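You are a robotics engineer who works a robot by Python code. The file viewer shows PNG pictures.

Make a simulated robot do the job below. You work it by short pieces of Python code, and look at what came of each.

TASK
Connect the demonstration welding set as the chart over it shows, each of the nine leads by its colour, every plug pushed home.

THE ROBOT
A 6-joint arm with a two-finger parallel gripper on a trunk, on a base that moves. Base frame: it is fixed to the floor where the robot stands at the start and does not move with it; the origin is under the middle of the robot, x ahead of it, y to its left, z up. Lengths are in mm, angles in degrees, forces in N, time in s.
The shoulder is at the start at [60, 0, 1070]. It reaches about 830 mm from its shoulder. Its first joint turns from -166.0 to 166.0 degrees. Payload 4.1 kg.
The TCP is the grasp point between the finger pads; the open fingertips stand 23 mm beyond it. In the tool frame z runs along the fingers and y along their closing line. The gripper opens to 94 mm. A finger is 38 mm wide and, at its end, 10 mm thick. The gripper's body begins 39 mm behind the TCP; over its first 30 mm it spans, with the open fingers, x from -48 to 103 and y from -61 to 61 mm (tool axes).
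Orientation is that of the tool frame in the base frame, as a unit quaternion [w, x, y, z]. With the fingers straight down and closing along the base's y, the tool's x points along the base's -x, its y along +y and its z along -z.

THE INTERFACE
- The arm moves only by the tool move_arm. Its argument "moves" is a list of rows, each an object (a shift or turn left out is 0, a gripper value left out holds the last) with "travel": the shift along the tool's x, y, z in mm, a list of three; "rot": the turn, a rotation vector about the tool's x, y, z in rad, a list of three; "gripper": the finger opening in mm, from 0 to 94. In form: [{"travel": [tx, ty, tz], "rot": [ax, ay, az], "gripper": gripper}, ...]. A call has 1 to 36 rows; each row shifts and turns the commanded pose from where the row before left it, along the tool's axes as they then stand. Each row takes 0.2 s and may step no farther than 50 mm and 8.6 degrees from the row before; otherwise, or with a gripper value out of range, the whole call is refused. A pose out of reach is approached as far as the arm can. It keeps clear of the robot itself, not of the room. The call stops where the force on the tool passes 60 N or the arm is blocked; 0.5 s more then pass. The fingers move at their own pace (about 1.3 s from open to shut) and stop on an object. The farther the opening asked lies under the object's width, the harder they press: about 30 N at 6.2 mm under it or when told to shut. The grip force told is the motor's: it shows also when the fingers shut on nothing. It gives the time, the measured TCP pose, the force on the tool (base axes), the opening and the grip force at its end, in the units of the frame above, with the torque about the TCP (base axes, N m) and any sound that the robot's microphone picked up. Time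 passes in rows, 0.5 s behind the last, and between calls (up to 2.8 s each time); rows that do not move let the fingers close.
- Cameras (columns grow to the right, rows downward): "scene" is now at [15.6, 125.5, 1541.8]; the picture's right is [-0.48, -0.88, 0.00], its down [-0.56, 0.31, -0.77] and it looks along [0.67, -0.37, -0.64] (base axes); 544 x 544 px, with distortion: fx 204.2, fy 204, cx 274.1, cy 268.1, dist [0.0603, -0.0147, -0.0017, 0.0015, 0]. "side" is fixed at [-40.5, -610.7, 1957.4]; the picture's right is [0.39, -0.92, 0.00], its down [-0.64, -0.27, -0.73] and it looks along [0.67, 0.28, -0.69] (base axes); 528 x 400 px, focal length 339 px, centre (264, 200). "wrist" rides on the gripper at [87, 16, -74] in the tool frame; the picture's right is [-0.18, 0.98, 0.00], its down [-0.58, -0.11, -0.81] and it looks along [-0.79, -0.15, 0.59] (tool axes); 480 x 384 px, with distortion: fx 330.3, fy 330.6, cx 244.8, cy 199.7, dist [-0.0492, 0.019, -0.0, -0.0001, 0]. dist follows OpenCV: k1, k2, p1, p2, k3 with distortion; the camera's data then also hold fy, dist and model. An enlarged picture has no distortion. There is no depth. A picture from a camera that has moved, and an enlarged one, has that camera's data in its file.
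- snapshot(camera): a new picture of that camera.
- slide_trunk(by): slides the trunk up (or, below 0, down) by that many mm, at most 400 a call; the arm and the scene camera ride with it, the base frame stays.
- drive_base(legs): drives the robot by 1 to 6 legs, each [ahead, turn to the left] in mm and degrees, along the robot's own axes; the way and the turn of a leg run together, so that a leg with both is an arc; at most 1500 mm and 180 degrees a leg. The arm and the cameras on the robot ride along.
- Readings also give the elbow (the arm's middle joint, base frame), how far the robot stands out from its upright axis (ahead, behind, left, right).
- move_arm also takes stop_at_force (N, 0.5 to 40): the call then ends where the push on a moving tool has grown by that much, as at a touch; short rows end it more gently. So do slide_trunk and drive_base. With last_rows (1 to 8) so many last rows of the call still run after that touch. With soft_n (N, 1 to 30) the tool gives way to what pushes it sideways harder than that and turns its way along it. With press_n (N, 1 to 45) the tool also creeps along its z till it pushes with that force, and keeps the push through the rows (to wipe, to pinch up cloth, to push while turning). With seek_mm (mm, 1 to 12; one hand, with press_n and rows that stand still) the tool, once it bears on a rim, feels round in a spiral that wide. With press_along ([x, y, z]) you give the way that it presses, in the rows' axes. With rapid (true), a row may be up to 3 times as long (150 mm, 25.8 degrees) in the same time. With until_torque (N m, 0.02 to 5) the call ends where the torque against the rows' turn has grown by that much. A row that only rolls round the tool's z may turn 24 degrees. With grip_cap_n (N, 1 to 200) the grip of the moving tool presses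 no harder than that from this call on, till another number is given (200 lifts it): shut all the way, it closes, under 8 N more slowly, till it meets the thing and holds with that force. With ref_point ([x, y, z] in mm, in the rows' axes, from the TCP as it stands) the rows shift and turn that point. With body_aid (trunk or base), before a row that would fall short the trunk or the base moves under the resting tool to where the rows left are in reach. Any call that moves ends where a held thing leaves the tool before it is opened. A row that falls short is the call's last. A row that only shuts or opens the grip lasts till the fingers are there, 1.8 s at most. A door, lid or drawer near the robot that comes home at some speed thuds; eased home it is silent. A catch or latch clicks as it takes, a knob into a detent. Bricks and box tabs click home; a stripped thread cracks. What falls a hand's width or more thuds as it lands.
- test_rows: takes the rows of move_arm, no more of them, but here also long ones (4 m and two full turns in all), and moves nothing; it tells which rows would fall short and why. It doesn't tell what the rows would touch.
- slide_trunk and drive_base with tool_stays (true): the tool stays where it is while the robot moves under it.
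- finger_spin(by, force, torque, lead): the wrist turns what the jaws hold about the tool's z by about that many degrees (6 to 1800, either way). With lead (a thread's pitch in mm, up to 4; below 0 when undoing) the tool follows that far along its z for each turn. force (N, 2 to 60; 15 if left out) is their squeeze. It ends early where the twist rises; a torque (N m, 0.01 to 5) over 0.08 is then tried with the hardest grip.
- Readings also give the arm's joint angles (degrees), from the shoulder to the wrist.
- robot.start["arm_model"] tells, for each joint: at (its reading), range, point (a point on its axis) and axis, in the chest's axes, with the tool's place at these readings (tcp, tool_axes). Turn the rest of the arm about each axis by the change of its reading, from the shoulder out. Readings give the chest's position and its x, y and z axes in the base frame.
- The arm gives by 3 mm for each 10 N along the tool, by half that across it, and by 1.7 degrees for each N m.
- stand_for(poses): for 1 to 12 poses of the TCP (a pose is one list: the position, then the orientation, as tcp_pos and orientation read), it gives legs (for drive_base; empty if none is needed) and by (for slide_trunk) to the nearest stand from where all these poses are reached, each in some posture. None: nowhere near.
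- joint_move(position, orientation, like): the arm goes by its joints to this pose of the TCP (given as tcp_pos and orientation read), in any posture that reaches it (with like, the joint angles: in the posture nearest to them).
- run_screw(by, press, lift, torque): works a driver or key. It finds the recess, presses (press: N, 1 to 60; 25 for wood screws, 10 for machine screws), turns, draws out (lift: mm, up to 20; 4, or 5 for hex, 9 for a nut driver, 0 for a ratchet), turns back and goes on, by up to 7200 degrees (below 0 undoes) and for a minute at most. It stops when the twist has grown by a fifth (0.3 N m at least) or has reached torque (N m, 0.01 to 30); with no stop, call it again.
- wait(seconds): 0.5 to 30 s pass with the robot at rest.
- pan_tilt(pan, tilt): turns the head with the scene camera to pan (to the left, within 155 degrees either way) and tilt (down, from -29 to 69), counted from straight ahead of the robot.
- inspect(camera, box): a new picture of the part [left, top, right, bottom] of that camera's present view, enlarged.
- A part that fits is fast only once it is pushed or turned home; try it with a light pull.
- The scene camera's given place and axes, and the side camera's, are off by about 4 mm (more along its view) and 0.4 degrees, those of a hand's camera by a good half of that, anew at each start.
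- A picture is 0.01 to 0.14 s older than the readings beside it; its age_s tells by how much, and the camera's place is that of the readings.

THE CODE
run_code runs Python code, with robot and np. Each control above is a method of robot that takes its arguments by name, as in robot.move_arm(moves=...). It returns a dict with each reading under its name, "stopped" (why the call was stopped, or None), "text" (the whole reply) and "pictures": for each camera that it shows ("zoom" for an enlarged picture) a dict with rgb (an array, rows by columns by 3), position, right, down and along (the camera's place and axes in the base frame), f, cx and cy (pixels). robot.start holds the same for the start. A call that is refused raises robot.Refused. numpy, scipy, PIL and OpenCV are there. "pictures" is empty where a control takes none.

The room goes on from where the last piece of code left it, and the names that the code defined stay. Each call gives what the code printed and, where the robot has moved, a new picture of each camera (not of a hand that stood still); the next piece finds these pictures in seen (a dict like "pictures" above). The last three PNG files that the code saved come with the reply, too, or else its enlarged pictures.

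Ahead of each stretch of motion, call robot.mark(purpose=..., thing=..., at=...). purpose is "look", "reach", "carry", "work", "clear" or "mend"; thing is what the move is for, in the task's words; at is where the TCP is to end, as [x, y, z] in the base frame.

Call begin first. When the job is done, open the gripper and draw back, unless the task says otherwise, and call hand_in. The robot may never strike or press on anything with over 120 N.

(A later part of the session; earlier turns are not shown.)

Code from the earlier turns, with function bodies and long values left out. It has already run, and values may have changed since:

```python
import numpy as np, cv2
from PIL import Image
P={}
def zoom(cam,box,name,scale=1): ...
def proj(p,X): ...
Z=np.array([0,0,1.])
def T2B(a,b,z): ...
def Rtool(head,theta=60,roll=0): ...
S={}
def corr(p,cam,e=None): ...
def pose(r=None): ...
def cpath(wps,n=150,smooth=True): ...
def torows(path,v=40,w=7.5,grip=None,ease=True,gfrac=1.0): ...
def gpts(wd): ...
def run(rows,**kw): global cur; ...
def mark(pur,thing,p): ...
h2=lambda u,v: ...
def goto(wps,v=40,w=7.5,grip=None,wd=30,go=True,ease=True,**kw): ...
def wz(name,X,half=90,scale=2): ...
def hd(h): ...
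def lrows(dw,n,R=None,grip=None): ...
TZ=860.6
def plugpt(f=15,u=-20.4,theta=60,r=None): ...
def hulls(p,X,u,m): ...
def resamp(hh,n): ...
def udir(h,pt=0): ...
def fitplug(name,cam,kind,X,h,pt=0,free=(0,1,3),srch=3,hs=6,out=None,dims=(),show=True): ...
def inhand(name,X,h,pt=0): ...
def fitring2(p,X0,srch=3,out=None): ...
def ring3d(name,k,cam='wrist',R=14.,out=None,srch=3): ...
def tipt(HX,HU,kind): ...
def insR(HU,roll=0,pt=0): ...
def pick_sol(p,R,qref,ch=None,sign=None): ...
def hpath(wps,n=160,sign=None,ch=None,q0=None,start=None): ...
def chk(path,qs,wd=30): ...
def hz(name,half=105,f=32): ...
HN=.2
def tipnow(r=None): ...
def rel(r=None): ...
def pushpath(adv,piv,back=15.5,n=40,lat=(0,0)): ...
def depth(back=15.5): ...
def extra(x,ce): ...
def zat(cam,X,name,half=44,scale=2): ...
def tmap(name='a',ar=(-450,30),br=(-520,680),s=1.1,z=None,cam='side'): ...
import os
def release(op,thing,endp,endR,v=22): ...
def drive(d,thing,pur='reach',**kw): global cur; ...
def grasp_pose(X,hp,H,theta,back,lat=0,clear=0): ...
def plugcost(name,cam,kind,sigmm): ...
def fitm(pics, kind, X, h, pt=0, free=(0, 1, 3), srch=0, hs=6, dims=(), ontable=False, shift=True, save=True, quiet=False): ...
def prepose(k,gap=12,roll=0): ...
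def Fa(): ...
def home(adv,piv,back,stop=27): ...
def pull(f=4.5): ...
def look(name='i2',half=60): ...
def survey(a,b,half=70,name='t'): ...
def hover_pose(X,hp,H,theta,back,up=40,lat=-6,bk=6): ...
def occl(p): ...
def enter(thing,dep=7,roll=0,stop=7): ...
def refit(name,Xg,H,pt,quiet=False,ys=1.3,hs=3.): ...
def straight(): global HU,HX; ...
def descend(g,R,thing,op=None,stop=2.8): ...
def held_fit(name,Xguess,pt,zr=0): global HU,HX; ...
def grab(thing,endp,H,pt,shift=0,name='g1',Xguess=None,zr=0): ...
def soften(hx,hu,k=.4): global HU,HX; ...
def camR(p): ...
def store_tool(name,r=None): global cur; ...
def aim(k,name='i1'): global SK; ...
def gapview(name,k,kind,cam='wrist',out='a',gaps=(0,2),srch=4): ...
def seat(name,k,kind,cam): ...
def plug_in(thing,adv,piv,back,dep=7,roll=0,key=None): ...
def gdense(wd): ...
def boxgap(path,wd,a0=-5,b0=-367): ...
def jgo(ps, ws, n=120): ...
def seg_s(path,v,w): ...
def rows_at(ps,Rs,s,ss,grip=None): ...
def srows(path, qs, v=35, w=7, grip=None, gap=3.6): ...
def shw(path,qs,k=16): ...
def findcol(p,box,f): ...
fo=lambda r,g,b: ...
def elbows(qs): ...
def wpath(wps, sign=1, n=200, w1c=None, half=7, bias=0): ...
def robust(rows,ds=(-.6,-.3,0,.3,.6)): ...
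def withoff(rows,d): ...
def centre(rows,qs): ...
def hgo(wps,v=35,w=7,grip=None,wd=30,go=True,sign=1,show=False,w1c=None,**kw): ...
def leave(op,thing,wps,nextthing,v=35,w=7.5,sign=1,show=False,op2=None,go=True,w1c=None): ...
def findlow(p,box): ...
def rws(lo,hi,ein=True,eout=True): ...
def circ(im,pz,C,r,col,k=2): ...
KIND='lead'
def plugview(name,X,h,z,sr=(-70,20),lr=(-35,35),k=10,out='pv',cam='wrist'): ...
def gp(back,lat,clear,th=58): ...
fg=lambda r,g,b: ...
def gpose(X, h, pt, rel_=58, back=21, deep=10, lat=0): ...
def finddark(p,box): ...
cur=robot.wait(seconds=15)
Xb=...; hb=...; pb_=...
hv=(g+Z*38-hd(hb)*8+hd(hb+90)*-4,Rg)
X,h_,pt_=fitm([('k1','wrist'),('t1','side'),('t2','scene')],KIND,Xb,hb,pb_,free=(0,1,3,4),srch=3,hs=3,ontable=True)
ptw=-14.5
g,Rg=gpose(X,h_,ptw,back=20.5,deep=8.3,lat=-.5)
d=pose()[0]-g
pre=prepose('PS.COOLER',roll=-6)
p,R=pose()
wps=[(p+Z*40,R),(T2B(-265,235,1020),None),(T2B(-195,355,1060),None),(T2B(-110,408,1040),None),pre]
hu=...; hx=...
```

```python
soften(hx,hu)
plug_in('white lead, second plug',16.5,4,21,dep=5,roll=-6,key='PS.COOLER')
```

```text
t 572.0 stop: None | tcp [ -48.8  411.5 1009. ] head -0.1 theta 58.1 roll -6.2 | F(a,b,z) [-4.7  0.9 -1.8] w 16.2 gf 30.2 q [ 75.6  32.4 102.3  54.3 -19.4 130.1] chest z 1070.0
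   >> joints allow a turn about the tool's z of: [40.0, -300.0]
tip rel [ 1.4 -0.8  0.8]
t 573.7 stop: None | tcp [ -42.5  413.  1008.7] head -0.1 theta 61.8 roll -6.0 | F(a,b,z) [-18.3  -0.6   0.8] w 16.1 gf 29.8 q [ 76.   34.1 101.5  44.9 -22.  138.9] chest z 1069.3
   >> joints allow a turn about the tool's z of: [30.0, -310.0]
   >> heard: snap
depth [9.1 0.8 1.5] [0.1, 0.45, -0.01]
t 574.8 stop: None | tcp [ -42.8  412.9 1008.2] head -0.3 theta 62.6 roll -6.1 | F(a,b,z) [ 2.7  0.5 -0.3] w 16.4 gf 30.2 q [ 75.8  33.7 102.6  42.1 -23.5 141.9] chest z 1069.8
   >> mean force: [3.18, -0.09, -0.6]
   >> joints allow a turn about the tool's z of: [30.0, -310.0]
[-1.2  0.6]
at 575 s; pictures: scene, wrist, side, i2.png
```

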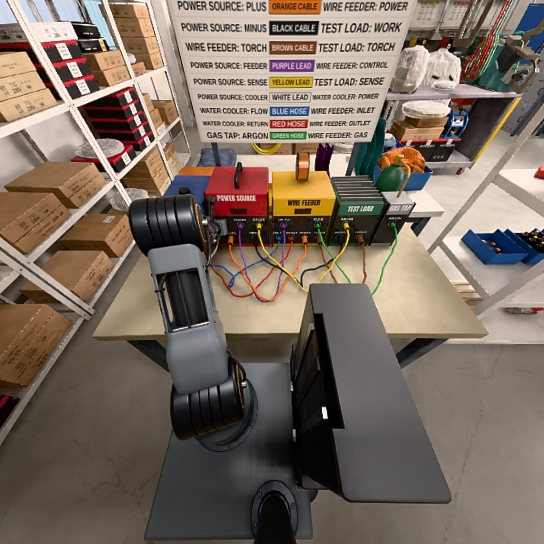

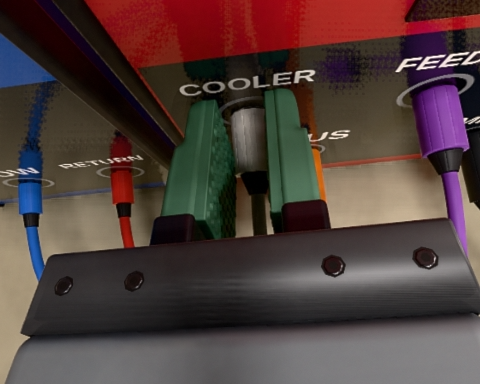

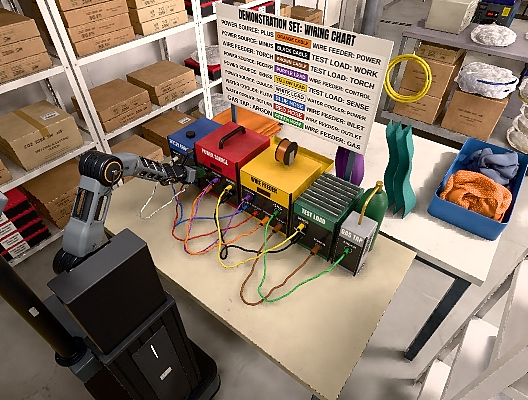

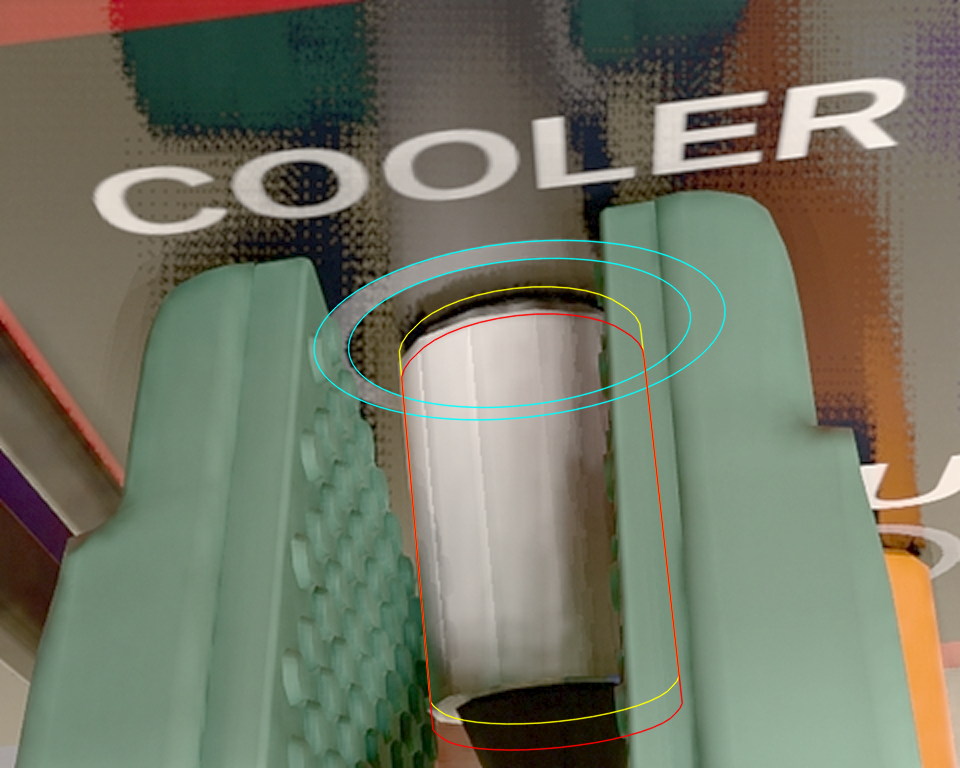

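```python
p,R=pose();end=(T2B(-215,470,1170),Rtool(-8,62))
path,qs=wpath([(p-hd(HN)*18+Z*24,R),end]);chk(path,qs,40);rows=srows(path,qs,32,6)
for r_ in rows[3:]: r_['gripper']=60.
t=robot.test_rows(moves=rows)['text'];print(t,len(rows))
if 'every row' in t:
    mark('clear','white lead, second plug',end[0]);run([{'gripper':28.}]+rows)
    _=zoom('side',[160,150,280,240],'z1',2);_=zoom('side',[235,175,375,280],'z2',2);_=zoom('scene',[180,0,400,150],'z3',2)
```

```text
panel gap f/b, table gap f/b [  2.8  38.6 118.3 128. ] limit margin 25.1 j1 max 76 end q [ 56.4  -3.  121.7  99.1 -36.5 101.4]
every row is in reach 10
t 578.0 stop: None | tcp [-217.6  470.2 1170.6] head -7.7 theta 61.5 roll -0.4 | F(a,b,z) [ 0.5 -0.6 -0.6] w 60.2 gf 0.0 q [ 56.   -3.2 121.7 100.2 -36.8 100.1] chest z 1069.8
   >> joints allow a turn about the tool's z of: [70.0, -270.0]
at 578 s; pictures: scene, wrist, side, z1.png, z2.png, z3.png
```

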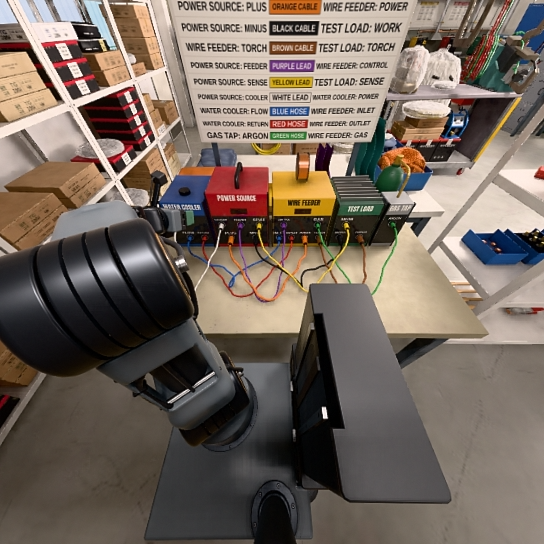

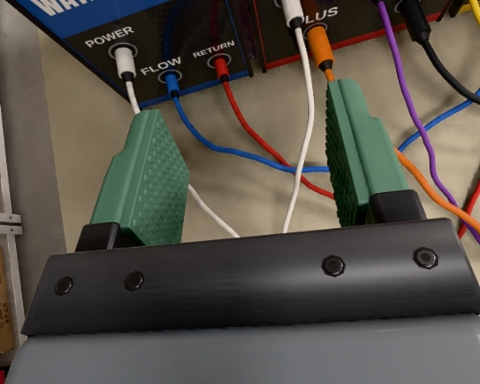

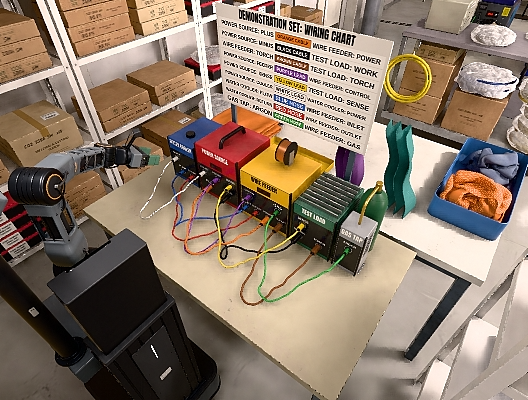

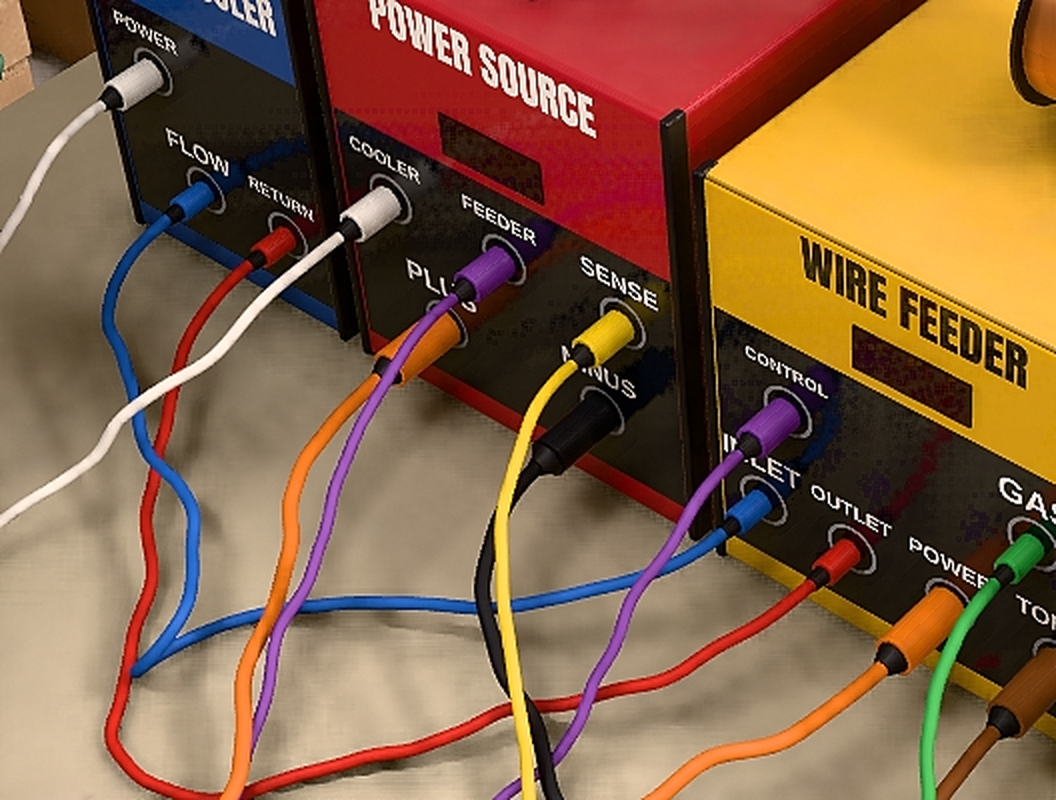

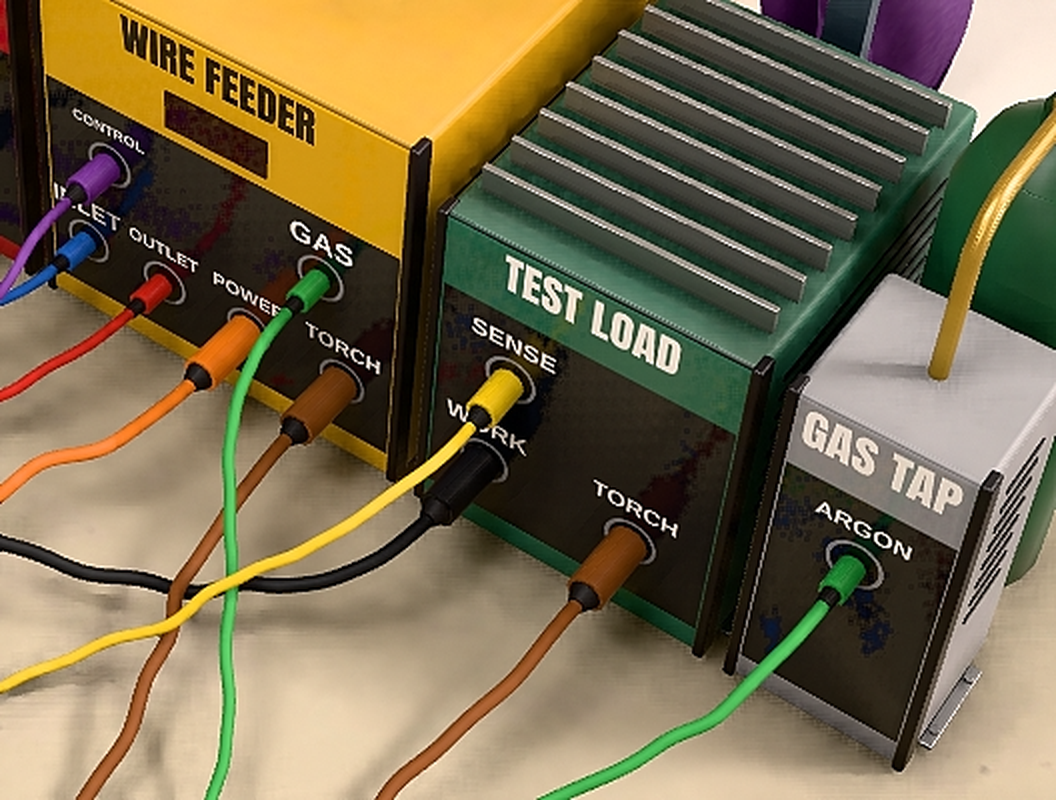

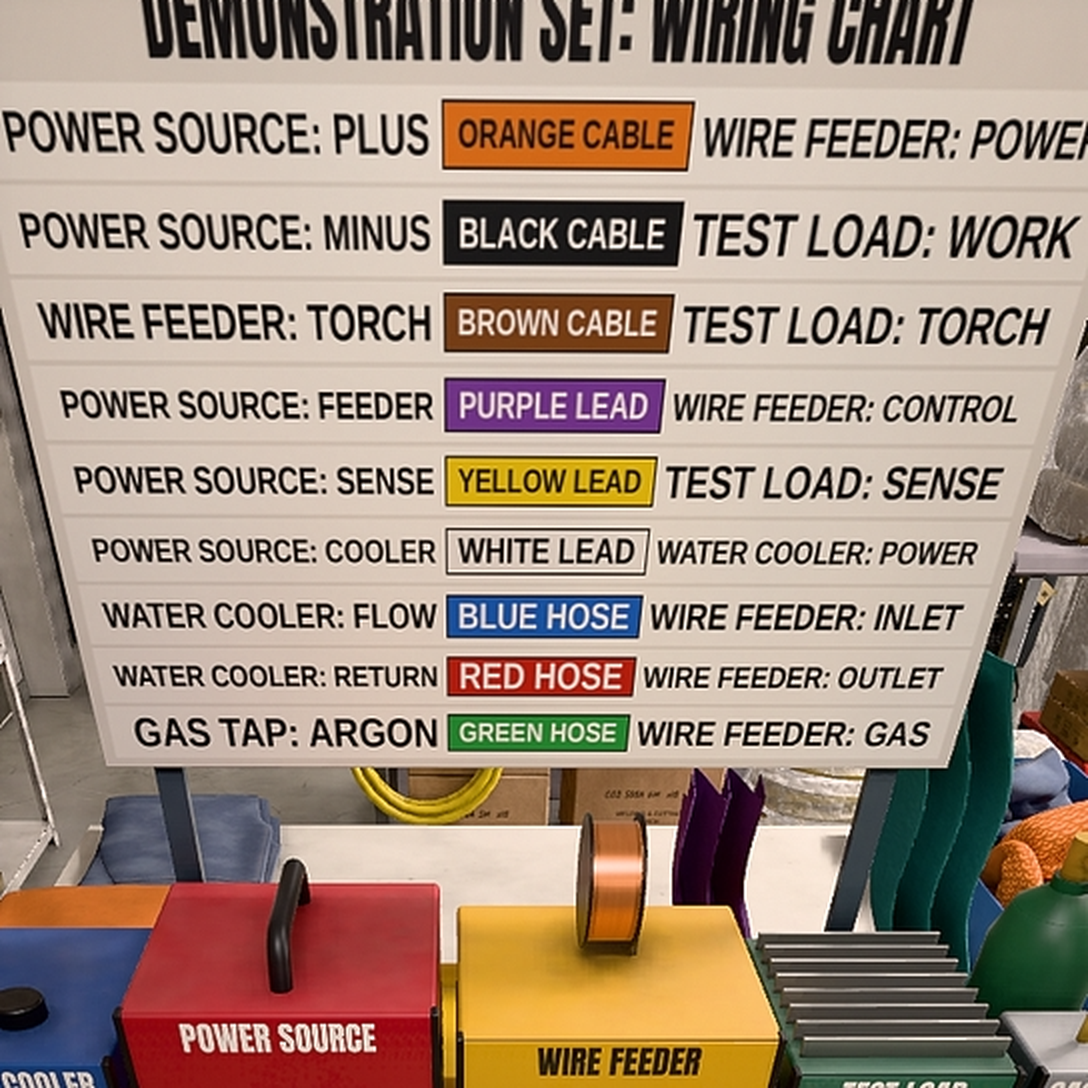

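```python
kinds={'WC.FLOW':'hose','WC.RETURN':'hose','WF.INLET':'hose','WF.OUTLET':'hose','WF.GAS':'hose','GT.ARGON':'hose','PS.PLUS':'cable','PS.MINUS':'cable','WF.POWER':'cable','WF.TORCH':'cable','TL.WORK':'cable','TL.TORCH':'cable','WC.POWER':'lead','PS.COOLER':'lead','PS.FEEDER':'lead','PS.SENSE':'lead','WF.CONTROL':'lead','TL.SENSE':'lead'}
tl=[]
for k,kd in kinds.items():
    zat('side',T2B(*S[k])-hd(0)*15,'s1')
    try: C,g_=seat('s1',k,kd,'side')
    except Exception as e: print(k,'err',e);C=T2B(*S[k])
    pz=corr(P['s1'],'side');u,v=proj(pz,C-hd(0)*14);kk=pz['f']/np.linalg.norm(C-pz['position']);sc=4.2/kk
    im=cv2.warpAffine(pz['rgb'],np.array([[sc,0,130-sc*u],[0,sc,120-sc*v]]),(260,240),flags=cv2.INTER_CUBIC);im=np.clip(im*1.25,0,255).astype(np.uint8)
    cv2.putText(im,k,(4,232),0,.55,(0,255,255),1);tl.append(im)
os.remove('s1.png')
Image.fromarray(np.vstack([np.hstack(tl[i:i+6]) for i in(0,6,12)])).save('seats.png')
```

```text
WC.FLOW ring r 13.90 score 16 apparent gap 0.8
WC.RETURN ring r 13.95 score 14 apparent gap 0.6
WF.INLET ring r 13.86 score 25 apparent gap 1.2
WF.OUTLET ring r 13.84 score 28 apparent gap 1.3
WF.GAS ring r 13.84 score 32 apparent gap 1.2
GT.ARGON ring r 13.78 score 34 apparent gap 1.2
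PS.PLUS ring r 13.95 score 13 apparent gap 1.3
PS.MINUS ring r 13.87 score 16 apparent gap -1.1
WF.POWER ring r 13.95 score 15 apparent gap 1.0
WF.TORCH ring r 13.86 score 20 apparent gap -1.7
TL.WORK ring r 13.77 score 17 apparent gap -1.6
TL.TORCH ring r 13.94 score 23 apparent gap 0.6
WC.POWER ring r 13.83 score 16 apparent gap 1.1
PS.COOLER ring r 13.96 score 22 apparent gap 1.4
PS.FEEDER ring r 13.87 score 23 apparent gap 0.9
PS.SENSE ring r 13.94 score 23 apparent gap 1.2
WF.CONTROL ring r 13.89 score 26 apparent gap 0.8
TL.SENSE ring r 13.98 score 27 apparent gap 1.4
at 578 s; pictures: seats.png
```

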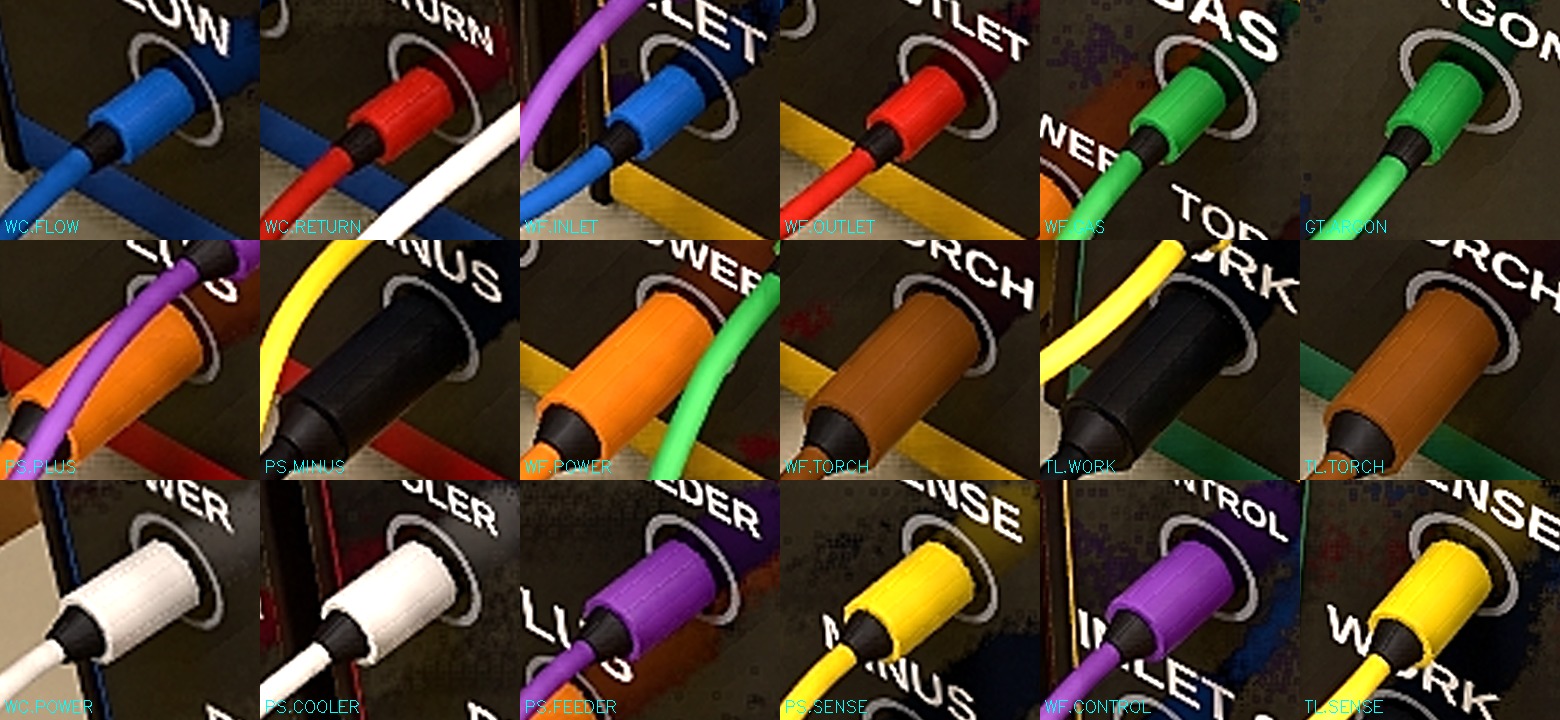

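Request:
hand_in()

```text
Handed in.
```

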